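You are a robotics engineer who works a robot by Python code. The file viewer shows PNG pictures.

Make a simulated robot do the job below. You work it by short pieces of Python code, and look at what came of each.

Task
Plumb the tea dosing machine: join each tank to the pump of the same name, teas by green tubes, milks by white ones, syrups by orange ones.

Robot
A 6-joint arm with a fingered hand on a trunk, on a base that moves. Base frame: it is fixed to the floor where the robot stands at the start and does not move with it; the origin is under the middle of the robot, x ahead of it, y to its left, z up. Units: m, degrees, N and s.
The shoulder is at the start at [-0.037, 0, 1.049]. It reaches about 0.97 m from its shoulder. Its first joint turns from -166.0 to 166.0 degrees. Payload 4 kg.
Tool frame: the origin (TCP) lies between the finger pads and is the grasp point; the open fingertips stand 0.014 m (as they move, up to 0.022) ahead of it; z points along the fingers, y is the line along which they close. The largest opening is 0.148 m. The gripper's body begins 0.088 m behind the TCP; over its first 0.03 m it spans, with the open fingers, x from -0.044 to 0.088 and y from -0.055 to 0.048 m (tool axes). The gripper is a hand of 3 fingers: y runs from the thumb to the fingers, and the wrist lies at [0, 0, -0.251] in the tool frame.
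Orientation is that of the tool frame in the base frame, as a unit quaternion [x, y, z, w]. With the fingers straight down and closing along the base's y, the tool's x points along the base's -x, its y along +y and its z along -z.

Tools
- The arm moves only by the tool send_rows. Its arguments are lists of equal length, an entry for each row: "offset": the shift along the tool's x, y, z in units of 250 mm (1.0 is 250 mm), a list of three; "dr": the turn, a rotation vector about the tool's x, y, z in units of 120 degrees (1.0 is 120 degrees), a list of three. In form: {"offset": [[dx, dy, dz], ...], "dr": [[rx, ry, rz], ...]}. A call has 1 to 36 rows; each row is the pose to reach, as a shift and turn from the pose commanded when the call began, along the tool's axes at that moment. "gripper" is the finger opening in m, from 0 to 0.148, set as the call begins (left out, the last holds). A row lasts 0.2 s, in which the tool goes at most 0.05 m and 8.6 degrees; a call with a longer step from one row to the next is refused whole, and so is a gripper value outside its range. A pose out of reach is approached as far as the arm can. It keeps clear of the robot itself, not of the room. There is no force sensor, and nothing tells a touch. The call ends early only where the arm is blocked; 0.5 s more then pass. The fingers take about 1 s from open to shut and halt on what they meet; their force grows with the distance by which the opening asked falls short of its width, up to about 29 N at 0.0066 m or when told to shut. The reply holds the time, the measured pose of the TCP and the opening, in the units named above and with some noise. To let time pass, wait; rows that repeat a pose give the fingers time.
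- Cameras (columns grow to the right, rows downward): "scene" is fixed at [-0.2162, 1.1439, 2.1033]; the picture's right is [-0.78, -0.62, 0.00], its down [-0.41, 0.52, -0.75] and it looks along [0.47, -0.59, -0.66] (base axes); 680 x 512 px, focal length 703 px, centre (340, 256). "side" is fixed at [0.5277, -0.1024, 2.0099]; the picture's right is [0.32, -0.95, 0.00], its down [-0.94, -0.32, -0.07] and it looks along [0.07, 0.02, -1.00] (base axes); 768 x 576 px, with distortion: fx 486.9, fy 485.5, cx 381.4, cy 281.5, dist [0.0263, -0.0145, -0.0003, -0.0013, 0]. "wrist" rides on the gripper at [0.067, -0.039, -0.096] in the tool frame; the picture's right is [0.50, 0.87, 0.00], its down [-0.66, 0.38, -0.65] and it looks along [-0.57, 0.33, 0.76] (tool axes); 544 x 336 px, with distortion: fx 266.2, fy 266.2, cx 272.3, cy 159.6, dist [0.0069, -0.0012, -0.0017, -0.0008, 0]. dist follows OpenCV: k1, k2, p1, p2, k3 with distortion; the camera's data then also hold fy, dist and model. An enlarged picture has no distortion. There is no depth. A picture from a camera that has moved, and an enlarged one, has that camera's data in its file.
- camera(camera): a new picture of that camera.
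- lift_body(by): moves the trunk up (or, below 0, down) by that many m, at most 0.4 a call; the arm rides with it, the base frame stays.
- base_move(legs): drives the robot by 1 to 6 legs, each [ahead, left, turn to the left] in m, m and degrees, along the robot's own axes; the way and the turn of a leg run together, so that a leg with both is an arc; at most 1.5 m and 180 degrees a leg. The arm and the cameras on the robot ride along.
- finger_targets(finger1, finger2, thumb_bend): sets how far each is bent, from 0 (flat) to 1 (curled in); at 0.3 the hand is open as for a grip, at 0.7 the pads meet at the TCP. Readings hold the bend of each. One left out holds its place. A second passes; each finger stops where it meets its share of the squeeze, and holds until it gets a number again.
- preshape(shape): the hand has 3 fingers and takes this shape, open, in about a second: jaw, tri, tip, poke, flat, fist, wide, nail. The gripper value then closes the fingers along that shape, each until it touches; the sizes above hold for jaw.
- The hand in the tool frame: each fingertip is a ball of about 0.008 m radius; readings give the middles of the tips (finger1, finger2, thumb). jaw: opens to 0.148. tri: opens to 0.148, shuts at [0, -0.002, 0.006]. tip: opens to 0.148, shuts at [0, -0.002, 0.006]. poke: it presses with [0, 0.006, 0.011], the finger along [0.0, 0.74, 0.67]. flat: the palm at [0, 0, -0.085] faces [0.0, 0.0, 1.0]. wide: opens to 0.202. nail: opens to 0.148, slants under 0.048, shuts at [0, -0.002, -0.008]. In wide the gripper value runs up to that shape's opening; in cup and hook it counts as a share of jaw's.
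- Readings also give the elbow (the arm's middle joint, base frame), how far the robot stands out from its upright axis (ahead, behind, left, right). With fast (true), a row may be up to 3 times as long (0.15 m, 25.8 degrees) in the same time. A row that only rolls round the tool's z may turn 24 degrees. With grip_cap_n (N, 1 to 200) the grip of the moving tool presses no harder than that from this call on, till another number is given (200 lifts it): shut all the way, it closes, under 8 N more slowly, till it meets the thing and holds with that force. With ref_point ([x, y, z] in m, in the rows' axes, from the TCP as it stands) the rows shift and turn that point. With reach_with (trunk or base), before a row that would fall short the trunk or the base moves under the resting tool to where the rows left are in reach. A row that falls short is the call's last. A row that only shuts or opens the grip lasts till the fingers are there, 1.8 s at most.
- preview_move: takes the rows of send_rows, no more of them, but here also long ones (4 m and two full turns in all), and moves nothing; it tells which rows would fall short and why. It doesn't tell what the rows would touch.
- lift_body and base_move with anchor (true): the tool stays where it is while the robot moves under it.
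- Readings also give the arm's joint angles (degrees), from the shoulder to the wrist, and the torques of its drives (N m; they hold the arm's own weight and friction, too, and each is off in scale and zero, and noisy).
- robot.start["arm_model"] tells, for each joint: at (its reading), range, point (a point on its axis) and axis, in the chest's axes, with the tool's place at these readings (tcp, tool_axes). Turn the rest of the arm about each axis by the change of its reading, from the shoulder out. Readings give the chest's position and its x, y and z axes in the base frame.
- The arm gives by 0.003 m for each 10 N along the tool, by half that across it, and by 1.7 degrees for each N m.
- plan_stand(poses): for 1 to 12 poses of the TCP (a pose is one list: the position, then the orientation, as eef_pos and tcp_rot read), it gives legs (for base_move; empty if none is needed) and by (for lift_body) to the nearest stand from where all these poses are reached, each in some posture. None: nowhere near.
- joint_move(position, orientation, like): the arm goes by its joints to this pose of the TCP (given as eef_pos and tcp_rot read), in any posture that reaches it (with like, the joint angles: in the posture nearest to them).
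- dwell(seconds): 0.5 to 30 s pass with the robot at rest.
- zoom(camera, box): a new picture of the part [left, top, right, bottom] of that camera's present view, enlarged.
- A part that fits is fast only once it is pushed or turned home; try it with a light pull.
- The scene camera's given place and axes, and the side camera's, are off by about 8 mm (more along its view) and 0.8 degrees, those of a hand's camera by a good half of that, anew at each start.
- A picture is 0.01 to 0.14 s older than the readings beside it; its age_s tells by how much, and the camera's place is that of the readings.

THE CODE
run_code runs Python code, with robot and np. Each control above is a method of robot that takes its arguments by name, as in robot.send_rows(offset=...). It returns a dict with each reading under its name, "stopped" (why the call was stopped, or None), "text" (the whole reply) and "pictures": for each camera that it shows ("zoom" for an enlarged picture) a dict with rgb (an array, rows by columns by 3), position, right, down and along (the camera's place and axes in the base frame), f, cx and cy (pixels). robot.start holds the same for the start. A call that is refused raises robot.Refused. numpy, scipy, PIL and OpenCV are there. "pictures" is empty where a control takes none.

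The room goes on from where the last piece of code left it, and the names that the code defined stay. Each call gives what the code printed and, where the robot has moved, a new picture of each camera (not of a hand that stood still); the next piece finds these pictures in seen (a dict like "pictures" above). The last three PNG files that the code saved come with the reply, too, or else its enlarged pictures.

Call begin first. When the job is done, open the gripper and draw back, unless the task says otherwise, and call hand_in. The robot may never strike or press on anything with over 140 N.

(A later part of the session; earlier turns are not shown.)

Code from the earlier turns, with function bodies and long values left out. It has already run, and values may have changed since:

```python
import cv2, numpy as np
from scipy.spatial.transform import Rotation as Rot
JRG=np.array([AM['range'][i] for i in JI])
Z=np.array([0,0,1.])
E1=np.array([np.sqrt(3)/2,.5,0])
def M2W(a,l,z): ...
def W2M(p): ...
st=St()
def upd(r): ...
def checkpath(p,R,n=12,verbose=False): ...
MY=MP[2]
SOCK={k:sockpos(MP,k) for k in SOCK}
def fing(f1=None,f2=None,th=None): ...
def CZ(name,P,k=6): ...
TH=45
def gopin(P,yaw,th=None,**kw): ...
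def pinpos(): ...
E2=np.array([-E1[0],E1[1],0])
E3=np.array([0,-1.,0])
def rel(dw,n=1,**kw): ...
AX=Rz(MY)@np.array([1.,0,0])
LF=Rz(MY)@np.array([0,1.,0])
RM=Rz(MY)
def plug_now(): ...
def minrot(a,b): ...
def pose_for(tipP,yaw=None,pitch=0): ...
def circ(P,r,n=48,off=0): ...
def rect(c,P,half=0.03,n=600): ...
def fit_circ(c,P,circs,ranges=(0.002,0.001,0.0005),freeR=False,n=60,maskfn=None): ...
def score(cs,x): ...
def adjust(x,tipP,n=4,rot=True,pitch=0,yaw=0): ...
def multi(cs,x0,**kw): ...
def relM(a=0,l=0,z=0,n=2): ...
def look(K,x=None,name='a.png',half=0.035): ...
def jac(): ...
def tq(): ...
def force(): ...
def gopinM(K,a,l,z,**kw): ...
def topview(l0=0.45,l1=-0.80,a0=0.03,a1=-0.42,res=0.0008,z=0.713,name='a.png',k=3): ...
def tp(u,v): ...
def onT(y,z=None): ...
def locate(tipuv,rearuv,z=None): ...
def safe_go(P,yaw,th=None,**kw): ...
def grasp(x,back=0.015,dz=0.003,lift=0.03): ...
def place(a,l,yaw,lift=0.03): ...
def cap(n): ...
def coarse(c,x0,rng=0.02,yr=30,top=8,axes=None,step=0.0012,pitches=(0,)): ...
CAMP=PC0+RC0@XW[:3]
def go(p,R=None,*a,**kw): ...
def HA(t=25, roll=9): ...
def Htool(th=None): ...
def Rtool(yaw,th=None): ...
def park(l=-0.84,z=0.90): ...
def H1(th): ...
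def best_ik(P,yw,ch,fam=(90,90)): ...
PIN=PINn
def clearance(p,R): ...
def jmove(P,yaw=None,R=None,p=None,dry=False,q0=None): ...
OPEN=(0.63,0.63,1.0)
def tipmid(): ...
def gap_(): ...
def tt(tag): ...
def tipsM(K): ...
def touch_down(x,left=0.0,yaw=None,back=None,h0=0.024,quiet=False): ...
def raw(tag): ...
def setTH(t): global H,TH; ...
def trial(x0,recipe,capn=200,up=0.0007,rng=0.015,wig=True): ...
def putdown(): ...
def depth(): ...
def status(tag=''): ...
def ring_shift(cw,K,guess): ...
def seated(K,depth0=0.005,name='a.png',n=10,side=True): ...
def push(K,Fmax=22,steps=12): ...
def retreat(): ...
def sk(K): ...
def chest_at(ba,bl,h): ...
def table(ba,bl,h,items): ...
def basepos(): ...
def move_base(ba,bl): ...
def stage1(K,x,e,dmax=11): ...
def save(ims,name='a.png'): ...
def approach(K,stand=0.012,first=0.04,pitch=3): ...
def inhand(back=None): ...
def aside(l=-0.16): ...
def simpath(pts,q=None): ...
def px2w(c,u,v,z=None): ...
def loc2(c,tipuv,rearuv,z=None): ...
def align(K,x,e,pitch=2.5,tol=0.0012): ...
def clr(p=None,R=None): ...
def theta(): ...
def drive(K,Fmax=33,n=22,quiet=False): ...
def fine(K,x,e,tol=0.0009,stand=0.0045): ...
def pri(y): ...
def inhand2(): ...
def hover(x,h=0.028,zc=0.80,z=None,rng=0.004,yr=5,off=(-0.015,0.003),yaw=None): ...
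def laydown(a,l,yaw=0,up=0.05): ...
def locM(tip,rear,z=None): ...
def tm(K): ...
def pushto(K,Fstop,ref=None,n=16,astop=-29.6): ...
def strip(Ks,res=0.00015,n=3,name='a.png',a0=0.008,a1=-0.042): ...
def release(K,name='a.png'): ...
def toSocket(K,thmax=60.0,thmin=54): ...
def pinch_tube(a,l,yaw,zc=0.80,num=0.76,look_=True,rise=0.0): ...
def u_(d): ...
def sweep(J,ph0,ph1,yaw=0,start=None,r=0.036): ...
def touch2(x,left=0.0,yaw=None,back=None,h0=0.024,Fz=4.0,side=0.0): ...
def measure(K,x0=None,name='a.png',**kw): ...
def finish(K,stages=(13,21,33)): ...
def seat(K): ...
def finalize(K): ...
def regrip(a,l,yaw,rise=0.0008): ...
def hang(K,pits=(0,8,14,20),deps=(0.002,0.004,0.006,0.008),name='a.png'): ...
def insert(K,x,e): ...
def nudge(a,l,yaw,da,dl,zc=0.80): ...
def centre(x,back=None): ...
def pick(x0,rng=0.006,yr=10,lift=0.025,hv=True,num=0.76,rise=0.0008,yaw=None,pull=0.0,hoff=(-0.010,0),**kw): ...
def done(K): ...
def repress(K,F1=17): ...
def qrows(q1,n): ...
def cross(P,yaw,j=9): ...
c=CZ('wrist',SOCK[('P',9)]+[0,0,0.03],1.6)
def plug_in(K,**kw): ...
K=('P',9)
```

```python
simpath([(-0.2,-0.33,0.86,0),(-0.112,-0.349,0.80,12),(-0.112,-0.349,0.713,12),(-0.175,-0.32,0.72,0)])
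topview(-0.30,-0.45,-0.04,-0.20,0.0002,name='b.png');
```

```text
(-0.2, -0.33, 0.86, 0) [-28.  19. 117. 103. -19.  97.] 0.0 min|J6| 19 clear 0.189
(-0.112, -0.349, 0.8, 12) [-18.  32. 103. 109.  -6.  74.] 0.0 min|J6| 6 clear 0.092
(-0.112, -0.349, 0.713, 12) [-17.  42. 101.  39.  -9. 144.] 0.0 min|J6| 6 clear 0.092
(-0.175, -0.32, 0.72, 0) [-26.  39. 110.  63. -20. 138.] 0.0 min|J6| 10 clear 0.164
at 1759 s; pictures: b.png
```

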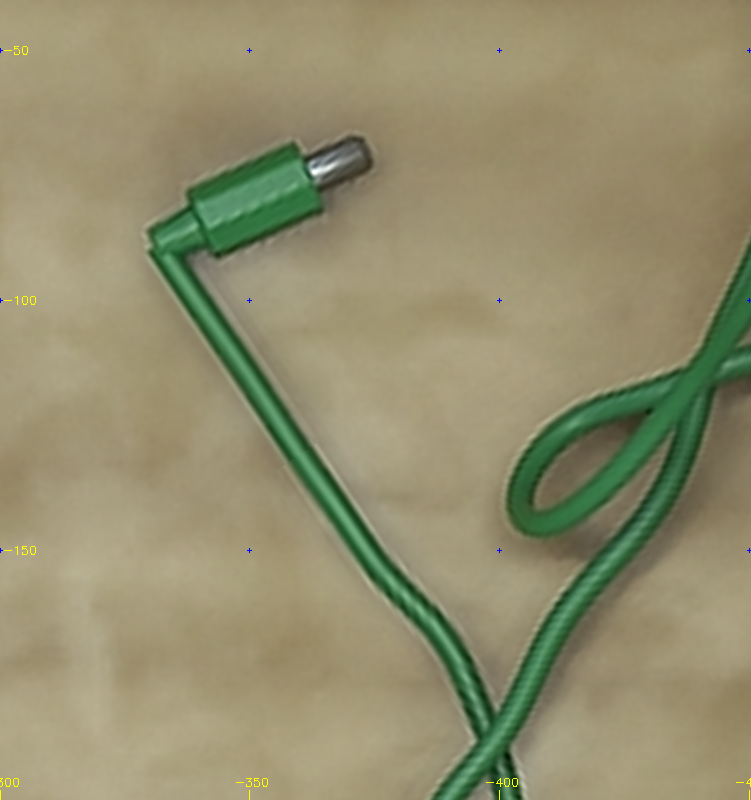

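```python
gopin(M2W(-0.19,-0.33,0.88),MY-5)
simpath([(-0.114,-0.3495,0.80,2),(-0.114,-0.3495,0.713,2),(-0.18,-0.33,0.72,0)])
pinch_tube(-0.114,-0.3495,2)
```

```text
(-0.114, -0.3495, 0.8, 2) [-20.  32. 102. 104. -13.  89.] 0.0 min|J6| 13 clear 0.103
(-0.114, -0.3495, 0.713, 2) [-20.  43. 100.  67. -14. 127.] 0.0 min|J6| 13 clear 0.103
(-0.18, -0.33, 0.72, 0) [-25.  38. 112.  59. -20. 142.] 0.0 min|J6| 14 clear 0.169
  down 4 [-0.6 -0.9  0.9] [  1.5 -12.5   0.7   2.5  12.1  -0. ] [ 1.1 -0.7 -5. ] from [ -0.1 -12.9  -0.1  -0.1  14.1   0.3]
shut [ 4.8 -8.1  7.2  5.4  7.4  6.8] gap 15.5 [0.71, 0.71, 1.0]
lifted [ 4.8 -8.1  7.2  5.4  7.4  6.8] gap 15.5 [0.71, 0.71, 1.0]
at 1775 s; pictures: scene, wrist, side, a.png
```

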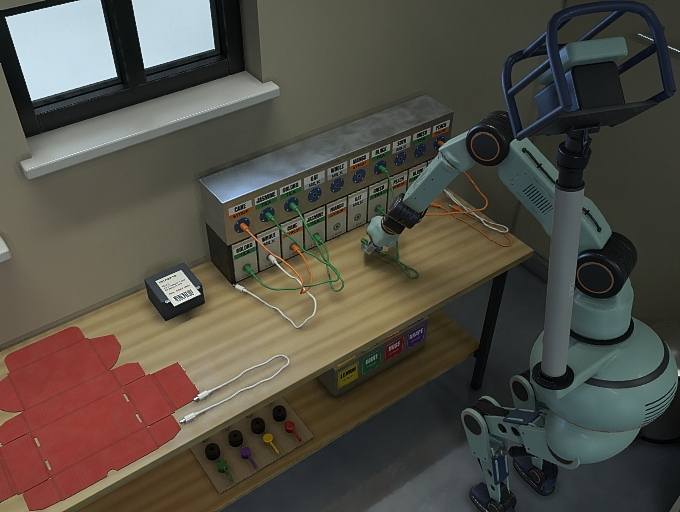

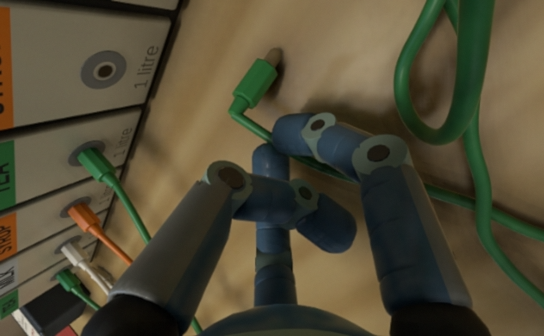

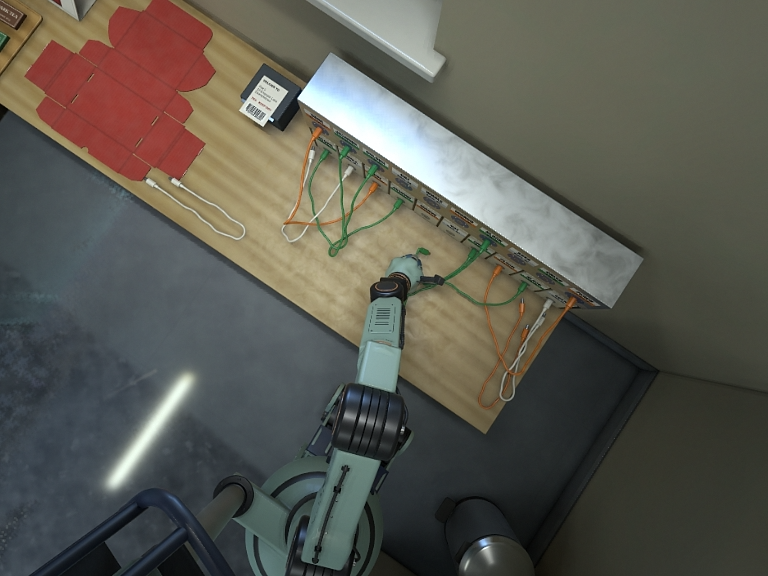

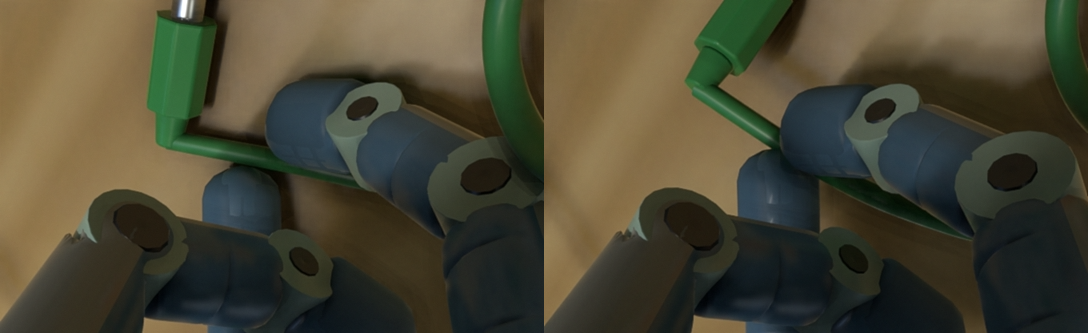

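```python
gopin(M2W(-0.116,-0.348,0.7155),MY+2,step=0.006); gopin(M2W(-0.185,-0.318,0.7155),MY+2,step=0.008); tt('dragged')
c=CZ('wrist',pinpos()+0.02*AX,2); save([c['rgb']])
```

```text
dragged [ 4.8 -8.1  7.2  5.4  7.4  6.8] gap 15.5 [0.71, 0.71, 1.0]
at 1778 s; pictures: scene, wrist, side, a.png
```

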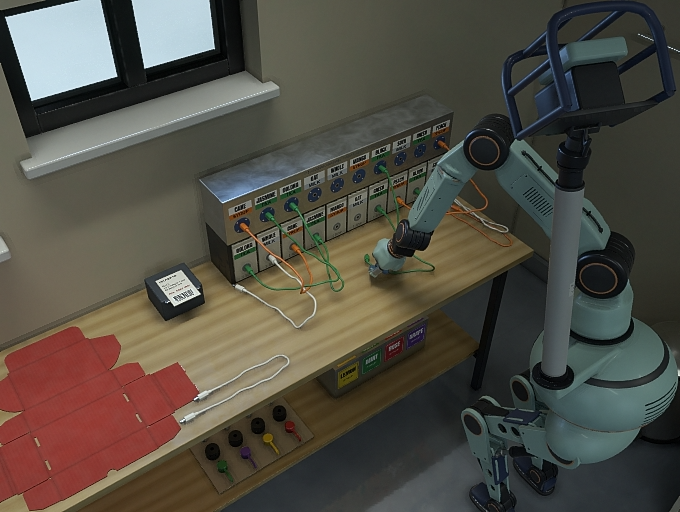

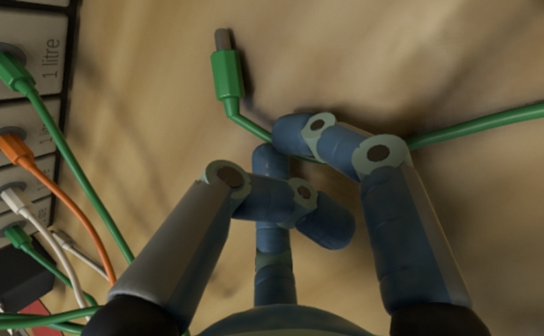

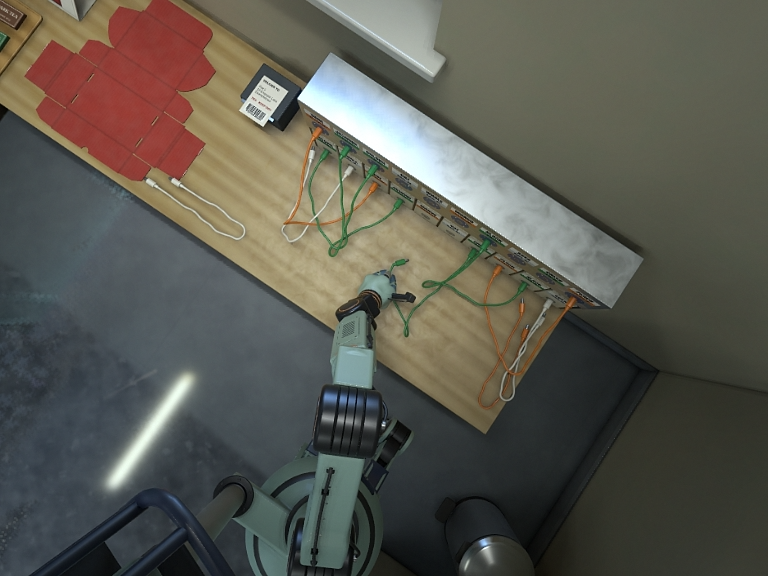

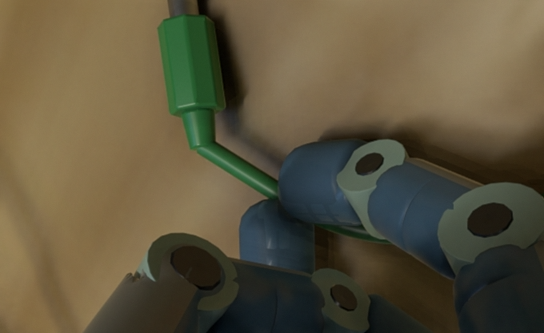

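```python
fing(0.67,0.67,1.0); fing(*OPEN); rel([0,0,0.05],4); gopin(M2W(-0.25,-0.30,0.84),MY-10)
topview(-0.25,-0.55,-0.04,-0.34,0.0003,name='a.png');
```

```text
at 1784 s; pictures: scene, wrist, side, a.png
```

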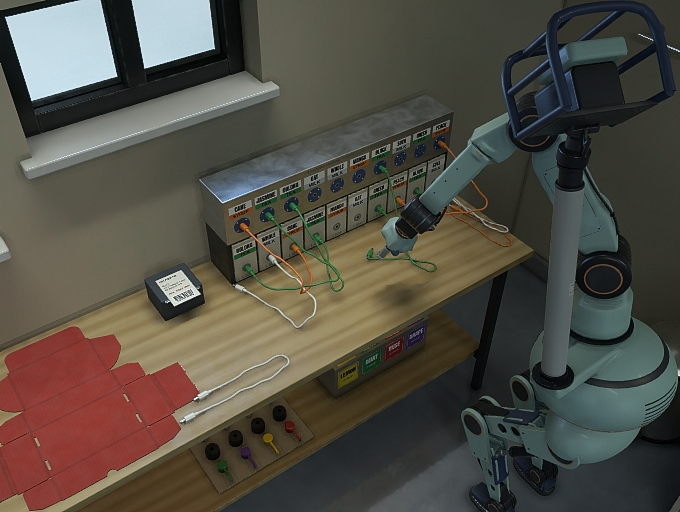

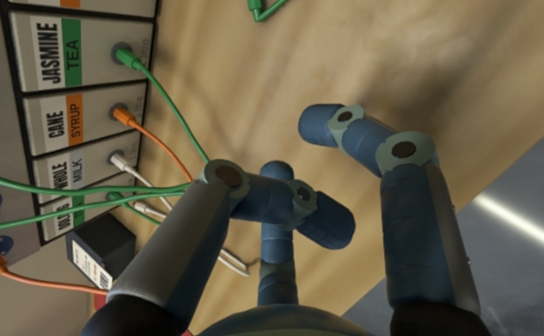

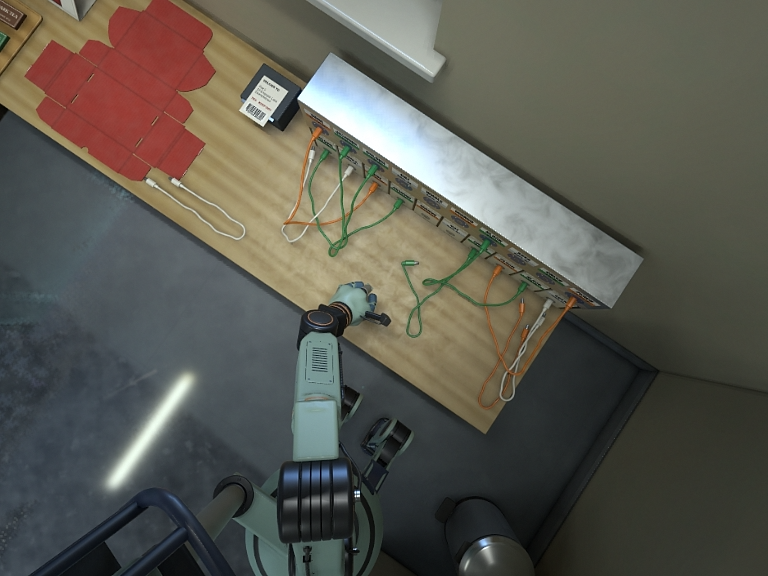

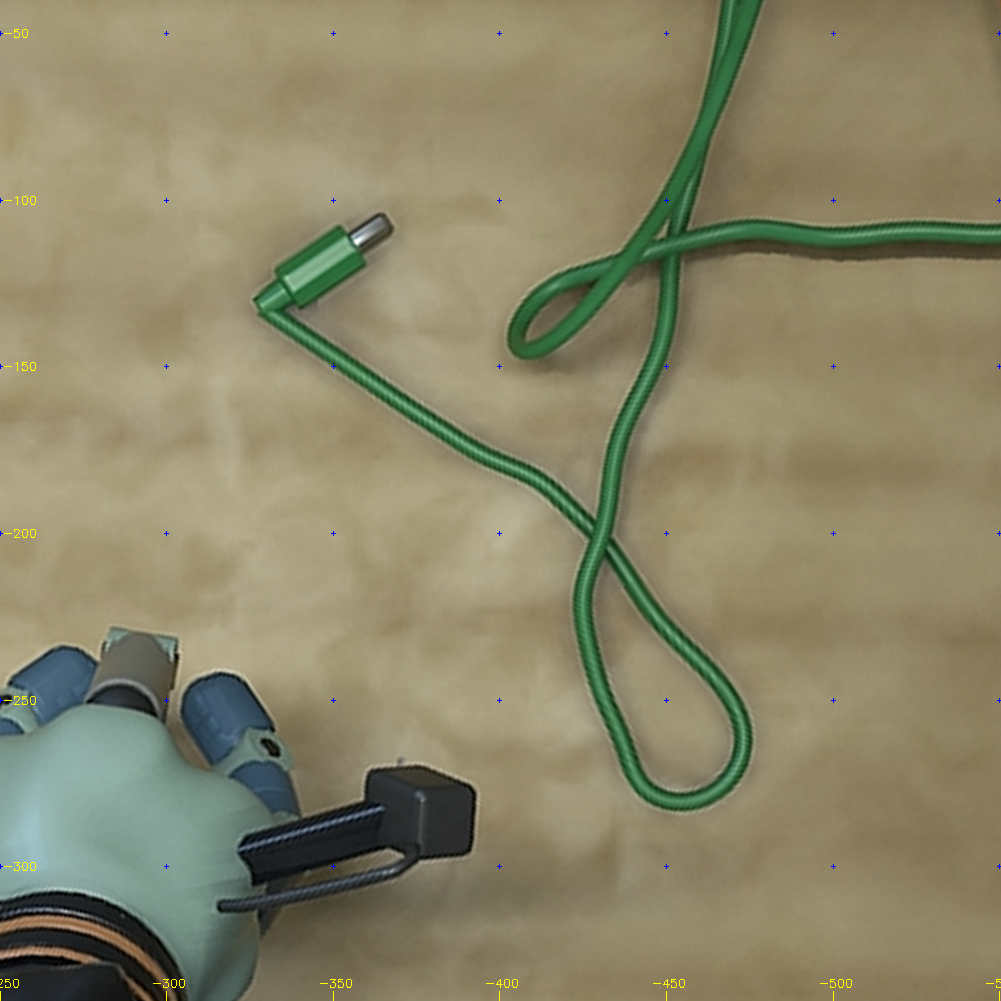

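```python
table(-0.689,-0.528,1.03,[('a',(-0.128,-0.33,0.713),y) for y in (15,30,40,50,60)]+[('b',(-0.128,-0.33,0.80),y) for y in (30,40,50,60)]+[sk(('P',8)),sk(('P',7))])
table(-0.689,-0.40,1.03,[('a',(-0.128,-0.33,0.713),y) for y in (15,30,40,50,60)]+[sk(('P',8)),sk(('P',7))])
simpath([(-0.134,-0.375,0.78,-5),(-0.134,-0.375,0.7165,-5),(-0.10,-0.36,0.7165,-5),(-0.095,-0.32,0.7165,-5)])
```

```text
-- base -0.689 -0.528 1.03
a [array([-19.,  41., 103.,  32.,  -9., 149.])]
a [array([-15.,  41., 103., 136.,   9.,  29.])]
a [array([-13.,  42., 101., 102.,  13.,  53.])]
a [array([-10.,  43.,  98.,  83.,  19.,  62.])]
a [array([-9., 44., 94., 70., 25., 65.])]
b [array([-15.,  30., 105.,  65.,   6., 101.])]
b [array([-13.,  31., 103.,  65.,  14.,  91.])]
b [array([-11.,  32., 100.,  61.,  21.,  86.])]
b [array([-9., 34., 96., 56., 29., 81.])]
('P', 8) [array([ 10.,  28.,  86.,  18.,  24., 156.])]
('P', 7) []
-- base -0.689 -0.4 1.03
a [array([ -4.,  38., 109., 154.,  12.,  16.])]
a [array([ -0.,  39., 107., 111.,  17.,  43.])]
a [array([  2.,  40., 104.,  92.,  22.,  51.])]
a [array([  3.,  42., 100.,  78.,  27.,  56.])]
a [array([ 5., 44., 95., 67., 33., 57.])]
('P', 8) [array([ 23.,  34.,  76.,  30.,  32., 137.])]
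('P', 7) [array([ 15.,  30.,  83.,  24.,  26., 147.])]
(-0.134, -0.375, 0.78, -5) [-20.  33. 107.  88. -16. 111.] 0.0 min|J6| 16 clear 0.123
(-0.134, -0.375, 0.7165, -5) [-19.  41. 105.  66. -17. 133.] 0.0 min|J6| 16 clear 0.123
(-0.1, -0.36, 0.7165, -5) [-20.  44.  97.  83. -16. 116.] 0.0 min|J6| 16 clear 0.089
(-0.095, -0.32, 0.7165, -5) [-23.  46.  92.  95. -18. 107.] 0.0 min|J6| 16 clear 0.084
at 1784 s; pictures: none, as the robot has not moved
```

```python
gopin(M2W(-0.18,-0.345,0.80),MY-5)
sweep(np.array([-0.132,-0.329]),-55,45,yaw=-5,start=np.array([-0.1345,-0.376]))
gopin(M2W(-0.25,-0.28,0.84),MY-10)
topview(-0.25,-0.50,-0.04,-0.29,0.0003,name='a.png');
```

```text
tips [ 3.95 -0.65  2.65] 15.7
at 1800 s; pictures: scene, wrist, side, a.png
```

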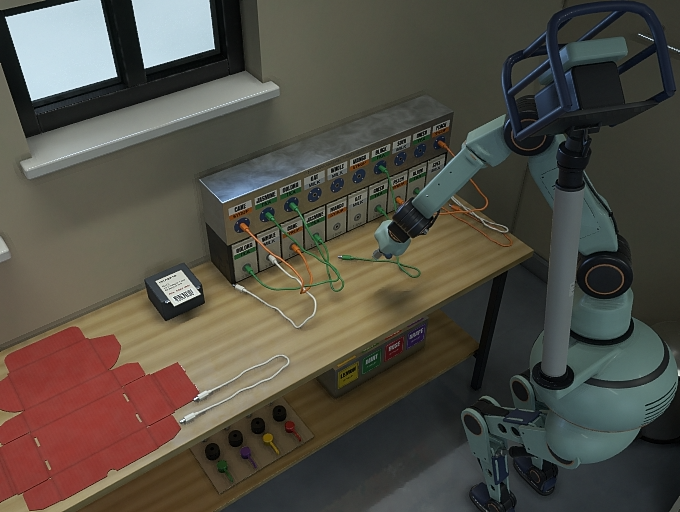

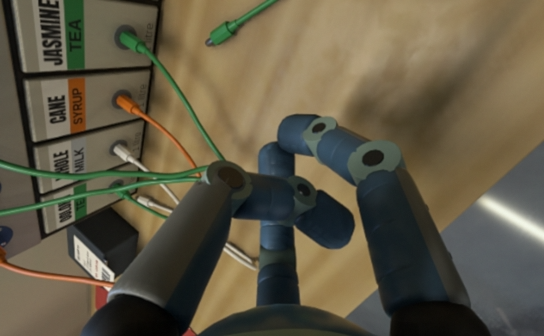

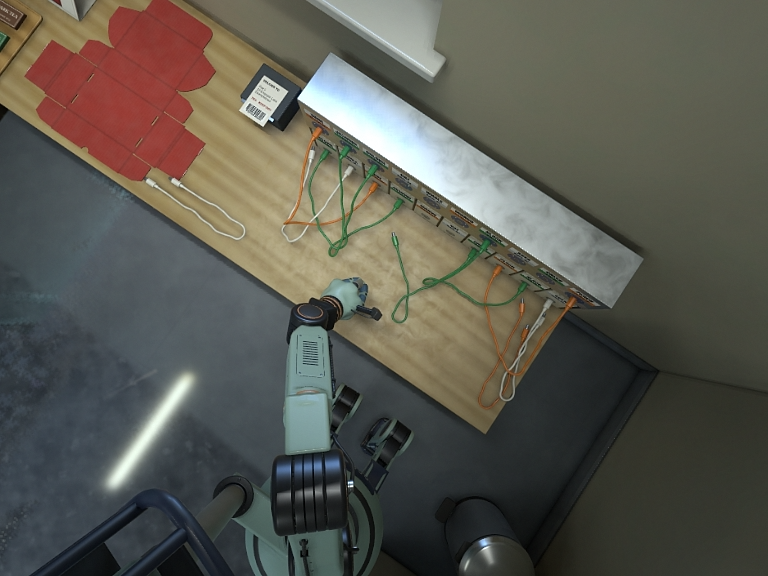

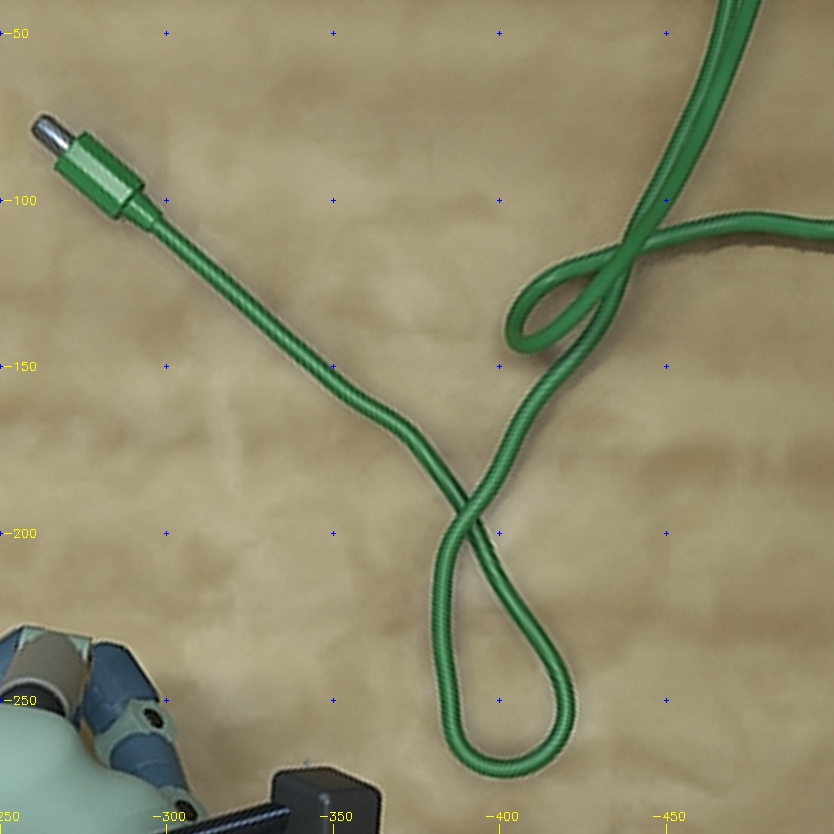

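```python
x=locate((38,122),(133,204)); xg=x.copy()
gopin(M2W(-0.26,-0.36,0.95),MY-10)
move_base(-0.688,-0.37)
jmove(M2W(-0.16,-0.33,0.90),MY+49); print(st.q)
simpath([(-0.11,-0.30,0.80,49),(-0.104,-0.294,0.713,49),(-0.15,-0.33,0.85,45),(-0.20,-0.45,0.92,20),(-0.15,-0.60,0.93,0),(-0.10,-0.624,0.91,0),(-0.03,-0.624,0.905,0)])
```

```text
side [-0.0849 -0.2708  0.713 ] [49.3 -1.7  3.9] [(69, 0.99, 0.81)]
base (array([-0.6908, -0.3706]), np.float64(-0.2639732630235496)) hand [-0.2591 -0.201   0.949 ]
jmove [  7.  18. 107.  52.  37.  83.] clear 0.092 zmin 0.9
[  7.5  18.  106.8  52.8  36.8  82.3]
(-0.11, -0.3, 0.8, 49) [ 3. 33. 98. 61. 30. 76.] 0.0 min|J6| 30 clear 0.046
(-0.104, -0.294, 0.713, 49) [ 2. 44. 95. 74. 27. 62.] 0.0 min|J6| 27 clear 0.04
(-0.15, -0.33, 0.85, 45) [  6.  23. 108.  61.  31.  77.] 0.0 min|J6| 27 clear 0.09
(-0.2, -0.45, 0.92, 20) [ 18.   9. 118.  58.  27.  93.] 0.0 min|J6| 27 clear 0.17
(-0.15, -0.6, 0.93, 0) [ 29.  18. 102.  46.  28. 115.] 0.0 min|J6| 27 clear 0.139
(-0.1, -0.624, 0.91, 0) [ 28.  27.  90.  42.  30. 121.] 0.0 min|J6| 28 clear 0.089
(-0.03, -0.624, 0.905, 0) [ 25.  36.  73.  32.  34. 134.] 0.0 min|J6| 30 clear 0.019
at 1805 s; pictures: scene, wrist, side, 3292_zoom.png
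```

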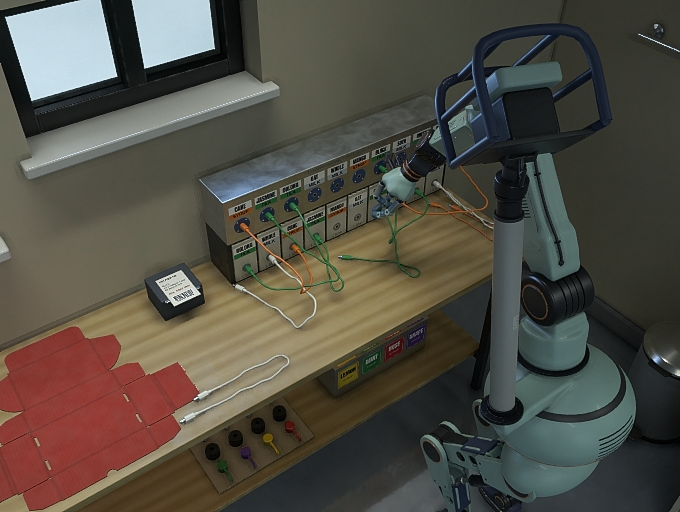

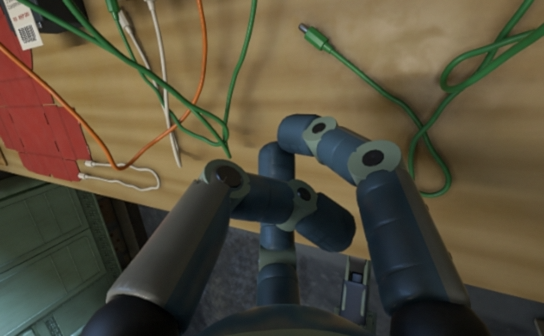

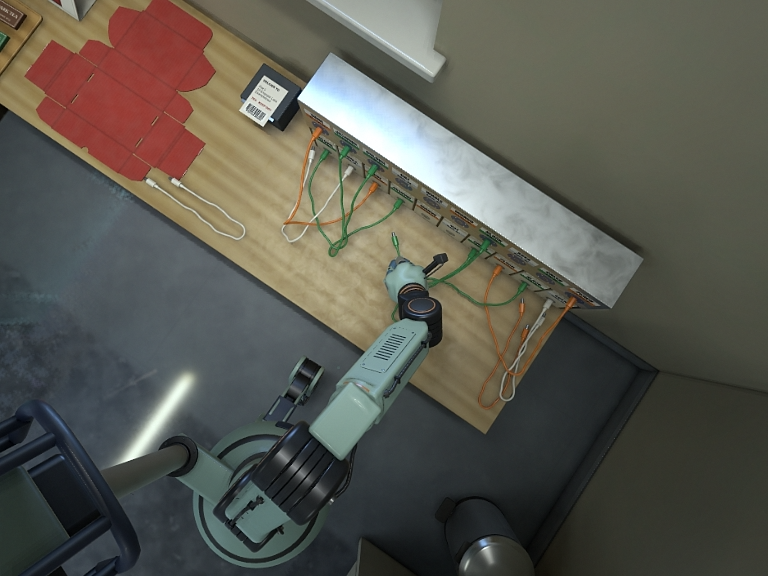

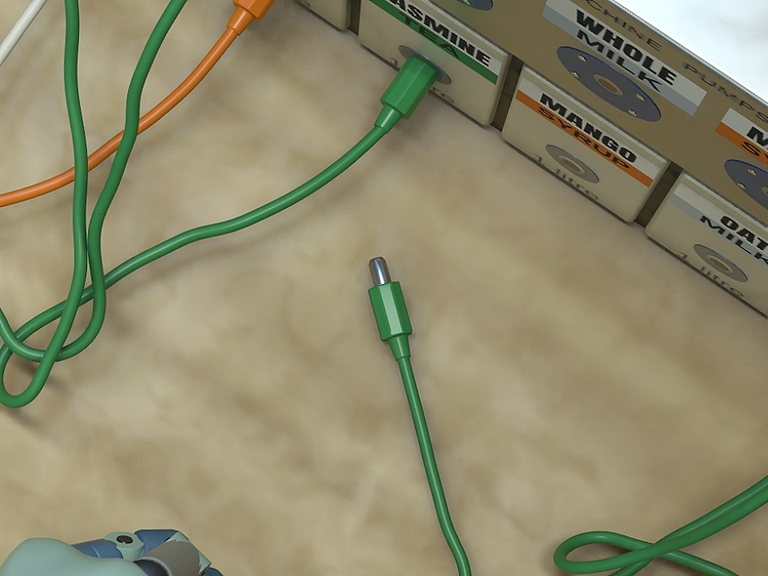

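```python
st.ims=[]; x=pick(xg,lift=0.03,rng=0.005,yr=8)
```

```text
wrist [-0.0856 -0.2722  0.7132] [49.4 -1.1  4.2] [(71, 1.0, 0.82)] d [-1.5 -0.4  0.2] q [ 3.2 40.2 97.4 70.9 27.9 64.3]
  down 4 [-0.5 -0.3 -0.1] [ -0.6 -13.    1.4   1.   13.5   0.7] [-0.1 -0.8 -5.7] from [ -0.1 -12.9   0.2  -0.1  13.5   0.1]
  centre [ 0.8  0.3 -0.4] yaw -0.5 [(70, 0.97, 0.78)]
shut [ 3.9 -8.8  5.8  4.2  9.   4.9] gap 17.8 [0.7, 0.7, 1.0]
lifted [ 3.9 -8.8  5.8  4.2  9.   4.9] gap 17.8 [0.7, 0.7, 1.0]
in hand: yaw 0.3 pitch 1.1 roll 5.1 tips in plug [-30.4   2.1   0.6] gap 17.8 [(69, 1.0, 0.79)]
at 1821 s; pictures: scene, wrist, side, a.png
```

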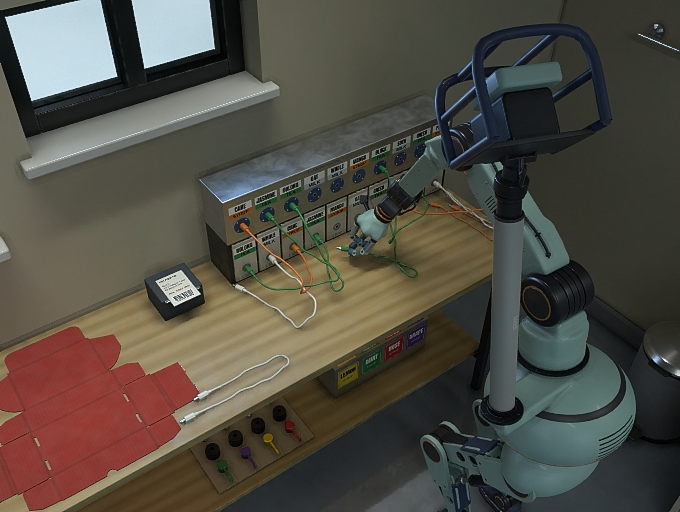

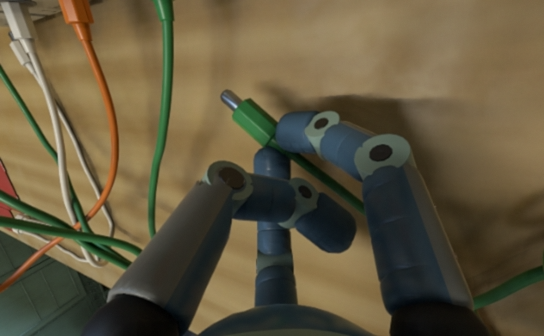

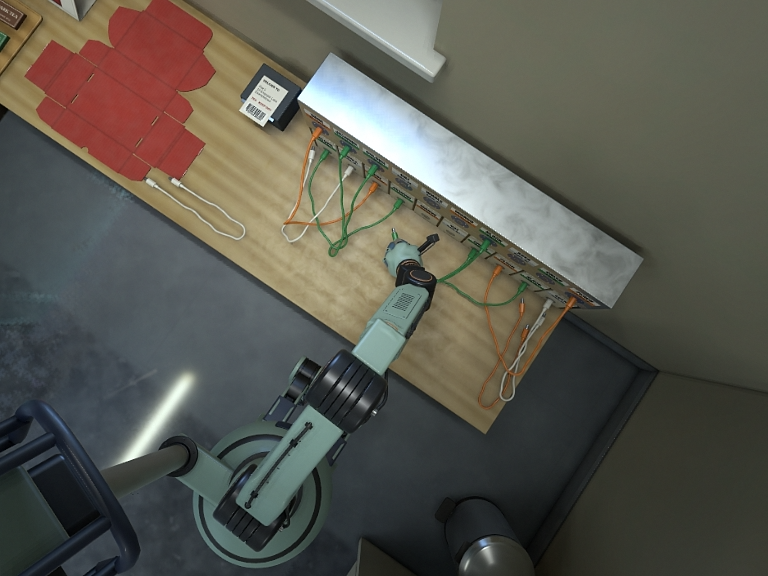

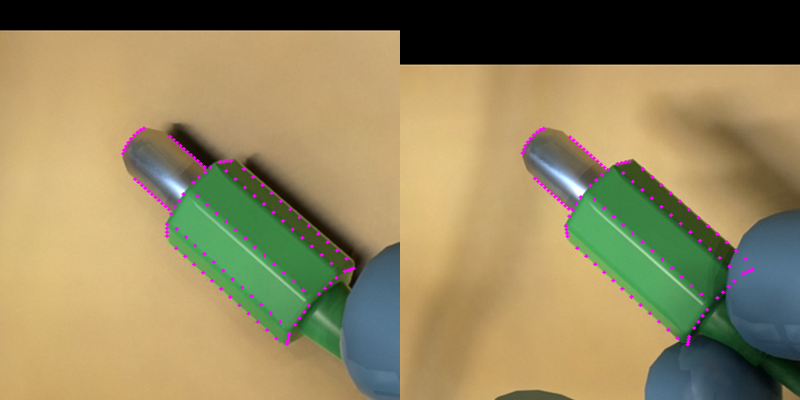

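```python
for w in [(-0.16,-0.33,0.85,45),(-0.21,-0.45,0.90,20),(-0.18,-0.60,0.91,0),(-0.10,-0.624,0.91,0)]:
    gopin(M2W(*w[:3]),MY+w[3],step=0.015); print(gap_())
upd(robot.dwell(seconds=0.5)); st.ims=[]; x=inhand()
c=CZ('wrist',SOCK[('P',8)]+[0,0,0.03],1.6); save([c['rgb']],'b.png')
```

```text
17.8
16.6
17.5
17.5
in hand: yaw -2.0 pitch 21.7 roll 22.9 tips in plug [-30.3   0.5   1.4] gap 17.5 [(74, 0.96, 0.79)]
at 1831 s; pictures: scene, wrist, side, a.png, b.png
```

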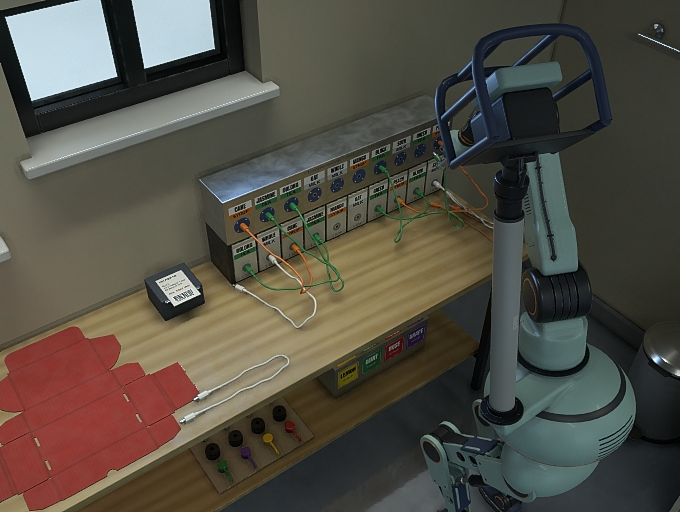

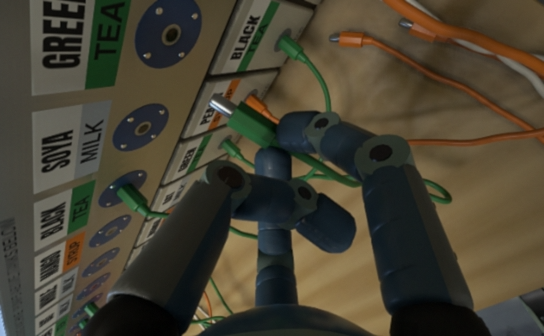

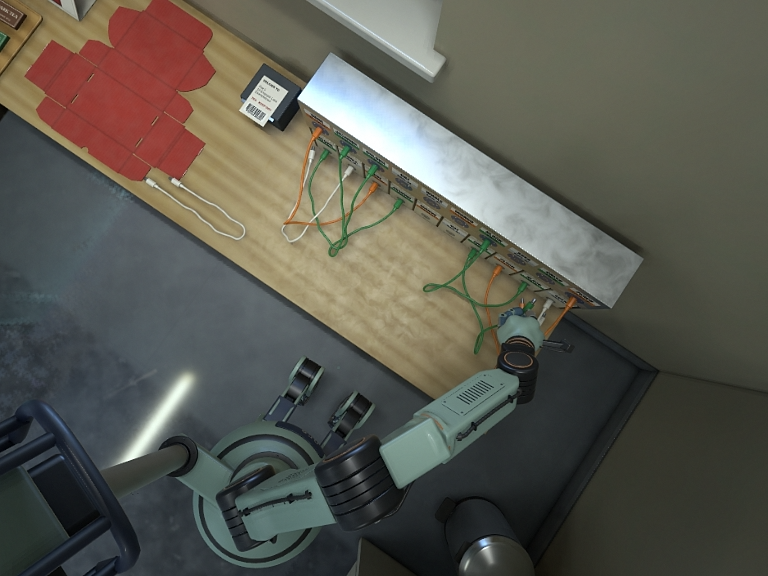

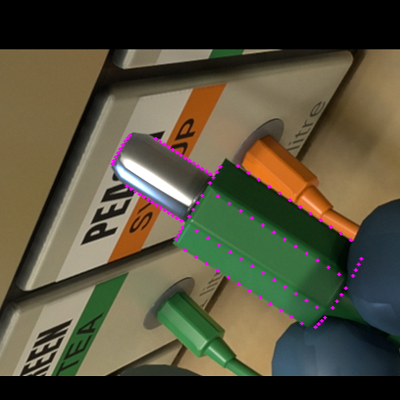

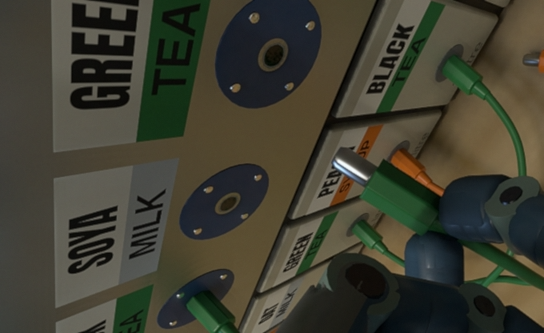

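```python
K=('P',8)
for th in (57,60,63,66,69,72):
    R=Rtool(MY,th); print(th,[round(clearance(SOCK[K]+a*AX+dz*Z-R@PIN,R)*1000,1) for a,dz in ((-0.052,-0.008),(-0.043,-0.008),(-0.040,0),(-0.035,0),(-0.032,0))])
```

```text
57 [np.float64(41.0), np.float64(32.0), np.float64(29.0), np.float64(24.0), np.float64(21.0)]
60 [np.float64(41.0), np.float64(32.0), np.float64(29.0), np.float64(24.0), np.float64(21.0)]
63 [np.float64(41.0), np.float64(32.0), np.float64(29.0), np.float64(24.0), np.float64(21.0)]
66 [np.float64(41.0), np.float64(32.0), np.float64(29.0), np.float64(24.0), np.float64(21.0)]
69 [np.float64(41.0), np.float64(32.0), np.float64(29.0), np.float64(24.0), np.float64(21.0)]
72 [np.float64(41.0), np.float64(32.0), np.float64(29.0), np.float64(24.0), np.float64(21.0)]
at 1831 s; pictures: none, as the robot has not moved
```

```python
print(TH, CAMP, E1,E2,E3)
for th in (57,63,69):
    R=Rtool(MY,th); print(th,clr(SOCK[K]-0.04*AX-R@PIN,R),(RM.T@R).round(2).tolist())
print(clr(),W2M(pinpos()))
```

```text
57 [ 0.0721 -0.0451 -0.1074] [0.866 0.5   0.   ] [-0.866  0.5    0.   ] [ 0. -1.  0.]
57 [35.8 41.3 29.  38.3 65.5 65.5] [[0.0, -0.84, 0.54], [-1.0, 0.0, -0.0], [0.0, -0.54, -0.84]]
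63 [35.8 41.3 29.  38.3 65.5 65.5] [[0.0, -0.84, 0.54], [-1.0, 0.0, -0.0], [0.0, -0.54, -0.84]]
69 [35.8 41.3 29.  38.3 65.5 65.5] [[0.0, -0.84, 0.54], [-1.0, 0.0, -0.0], [0.0, -0.54, -0.84]]
[ 95.7 101.2  88.7  98.1 125.  125.2] [-0.0995 -0.6233  0.9093]
at 1831 s; pictures: none, as the robot has not moved
```

```python
x,e=toSocket(K,thmax=66); print(clr())
```

```text
at socket [ 3.3 -9.5  4.1  4.6  7.8  6.5] gap 17.5 [0.7, 0.71, 1.0]
[ 25.   37.4  70.4  21.8  42.1 140.6]
tip-socket mm [-10.45   1.02  -2.32] yaw -1.1 pitch 15.4 roll 22.3 [(78, 0.94, 0.74), (49, 0.73, 0.68)] hole True 1.0 wsh [-0.8 -0.2 -0.5] wrist only [-10.7   1.3  -2.9] [ 0.4 12.5] 0.79
tip-socket mm [-5.98  0.28 -0.37] yaw 0.7 pitch 13.1 roll 22.1 [(76, 0.96, 0.79), (49, 0.69, 0.64)] hole True 1.0 wsh [-1.8  0.4 -0.5] wrist only [-6.   0.1 -0. ] [ 0.7 13. ] 0.8
[ 24.9  38.1  68.7  21.3  43.  141.3] 65.7 1.8 True
[27.6 39.  33.9 36.  72.4 75. ]
at 1835 s; pictures: scene, wrist, side, a.png
```

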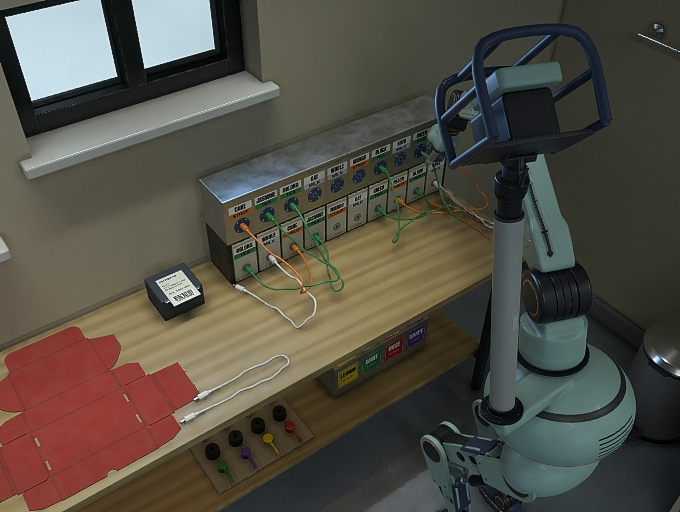

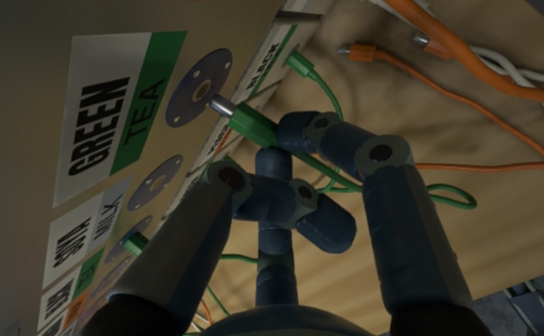

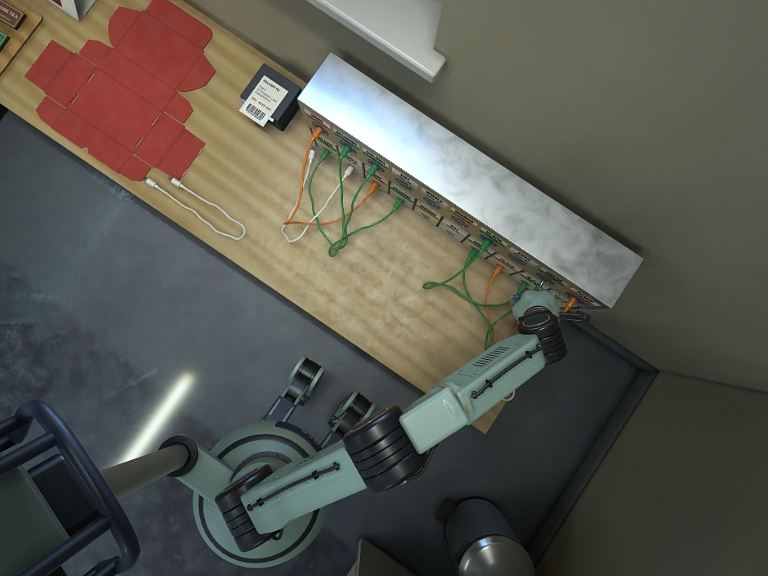

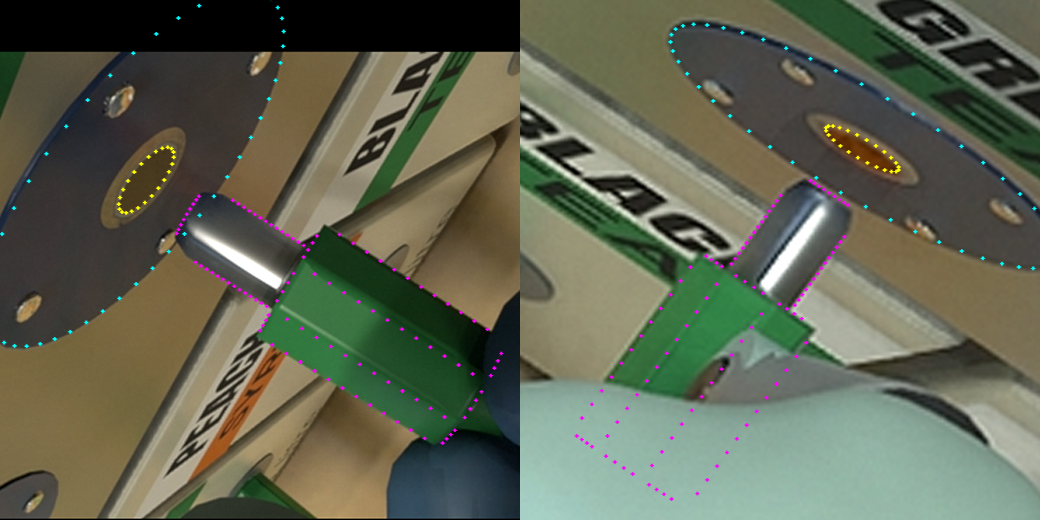

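```python
cp=checkpath(st.p+0.035*AX+0.01*Z,st.R,n=4); print(cp[-1].round(0))
x,g=insert(K,x,e); print(g,st.ok,clr())
if st.ok: seat(K); x,C=hang(K,pits=(0,),deps=(0.013,))
```

```text
[ 24.  43.  57.  18.  49. 146.   0.]
tips in plug [-31.3   0.2   3.5]
a-44.4 l0.3 z-5.3 g16.5 F[ 0.5 -0.1 -0.2] | a-42.4 l-1.1 z-7.0 g16.7 F[ 0.3 -0.   1.1] | a-40.6 l-0.9 z-7.2 g16.4 F[ 3.1 -0.2  0.8] there
hang gap 9.7 [ 1.1 14.4 22.9] [(37, 0.92)] cone [-38.8  -1.  -10.2] tips [-38.8  -0.6  -6.4] ring 0.92
[2.4 0.  1.9]
hang gap 9.5 [ 0.8  9.3 23.4] [(38, 0.95)] cone [-39.1  -0.7  -6.8] tips [-39.6  -0.4  -1.9] ring 0.9
[2.5 0.  1.5]
hang gap 8.7 [-0.9  4.2 20.6] [(39, 0.95)] cone [-38.6   0.7  -3.1] tips [-39.   -0.6   2.2] ring 0.92
[ 2.4 -0.3  1.5]
hang gap 7.7 [ 0.9  0.4 17.6] [(40, 0.95)] cone [-37.7  -0.6  -0.1] tips [-38.3   0.    4.8] ring 0.58
hang gap 7.2 [ 1.4 -0.3 18.3] [(39, 0.95)] cone [-37.2  -0.9   0.5] tips [-37.6  -0.    4.8] ring 0.7
a-37.1 l1.2 z5.2 g17.7 F[ 3.6 -0.   1.5] | a-37.2 l1.7 z1.8 g18.0 F[ 7.  -0.2  0.7] | a-35.5 l0.7 z1.9 g17.8 F[ 9.5 -0.2  0.4] force
hang gap 5.7 [-1.8  5.2 -5.8] [(37, 0.89)] cone [-35.6   1.2  -3.7] tips [-35.6  -0.3   1.4] ring 0.92
a-33.9 l-0.6 z4.0 g15.8 F[10.1 -0.9  0.8] | a-33.7 l-1.8 z4.0 g15.9 F[12.7 -1.1  0.1] near
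hang gap 4.1 [1.6 2.3 7.3] [(39, 0.95)] cone [-34.1  -1.2  -1.2] tips [-33.9  -2.7   3.4] ring 0.88
4.143104221040535 False [ 3.8 15.6 11.2 12.6 49.7 52.6]
at 1846 s; pictures: scene, wrist, side, a.png
```

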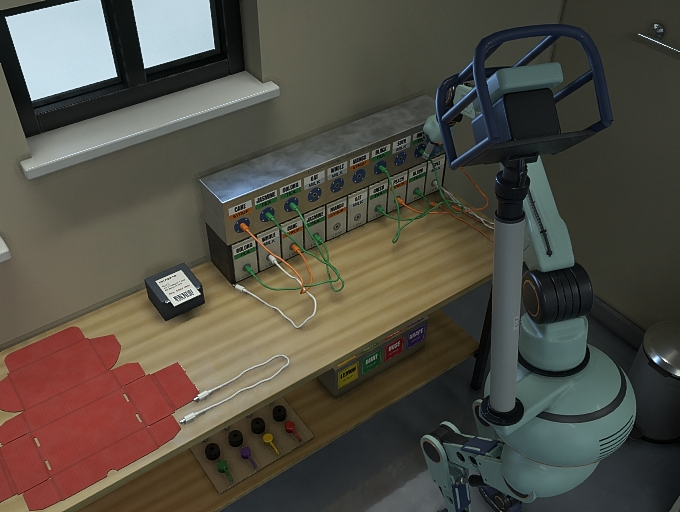

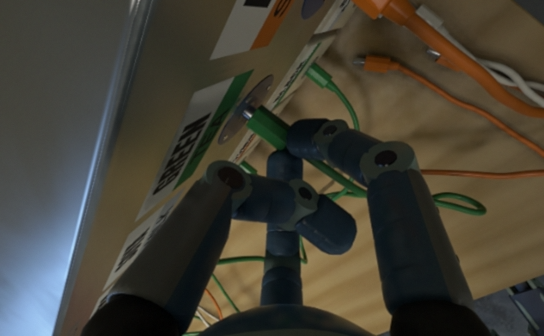

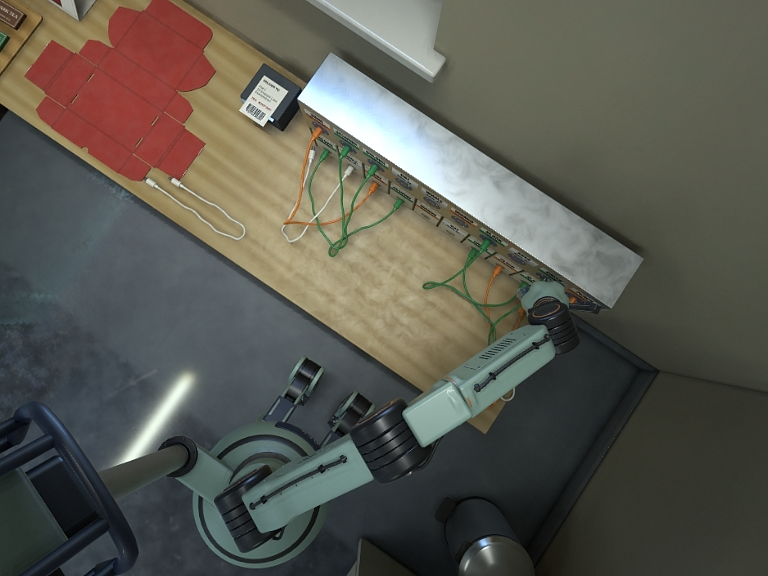

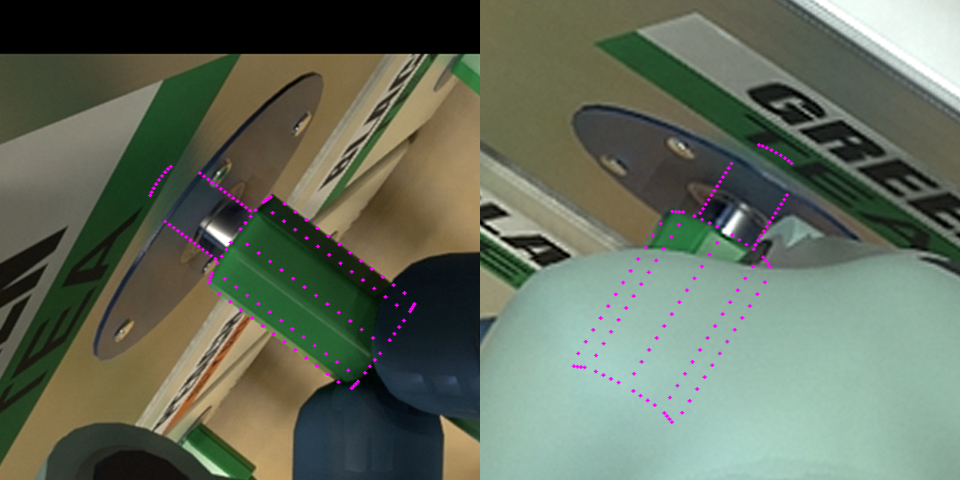

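```python
def tiltby(d,n=4):
    m=tipmid(); Rr=Rot.from_rotvec(np.radians(d)*LF).as_matrix(); newp=m+Rr@(st.p-m)
    dp=st.R.T@(newp-st.p); rv=st.R.T@(d*LF); ss=np.arange(1,n+1)/n
    F0=force(); upd(robot.send_rows(offset=[(s*dp/0.25).tolist() for s in ss],dr=[(s*rv/120).tolist() for s in ss])); upd(robot.dwell(seconds=0.5)); print('tilt',theta(),tm(K).round(1),gap_(),F0,force(),clr())
relM(-2,0.5,0); tiltby(-7)
x,g=finish(K,stages=(13,20,27,33)); print(g,st.ok)
if st.ok: seat(K); x,C=hang(K,pits=(0,),deps=(0.013,))
```

```text
tilt 59.4 [-34.9  -4.    3.8] 15.5 [9.7 0.1 0.2] [10.3 -0.5  0.2] [20.6 29.6 19.1 26.4 55.2 58. ]
hang gap 1.9 [ 4.4 -3.7 10.6] [(35, 0.89)] cone [-31.7  -2.7   2.2] tips [-33.9  -2.4   5. ] ring 0.77
a-32.7 l0.2 z4.5 g15.5 F[12.3 -0.1 -0.9] | a-29.3 l-0.2 z4.3 g15.5 F[12.2 -0.2  0.1] there
hang gap 0.2 [ 0.4  1.1 33.7] [(38, 0.87)] cone [-30.2  -0.4  -0.8] tips [-30.4  -1.2   3.4] ring 0.82
0.23183976956358957 True
seat tips [-30.1  -9.7   7.9 -29.7   6.7   7.7] gap 16.4 F [16.7  0.1 -0.6]
hang gap -0.0 [ 1.4 -1.7 33. ] [(33, 0.94)] cone [-30.   -1.    0.6] tips [-29.   -1.4   8. ] ring 0.83
at 1853 s; pictures: scene, wrist, side, a.png
```

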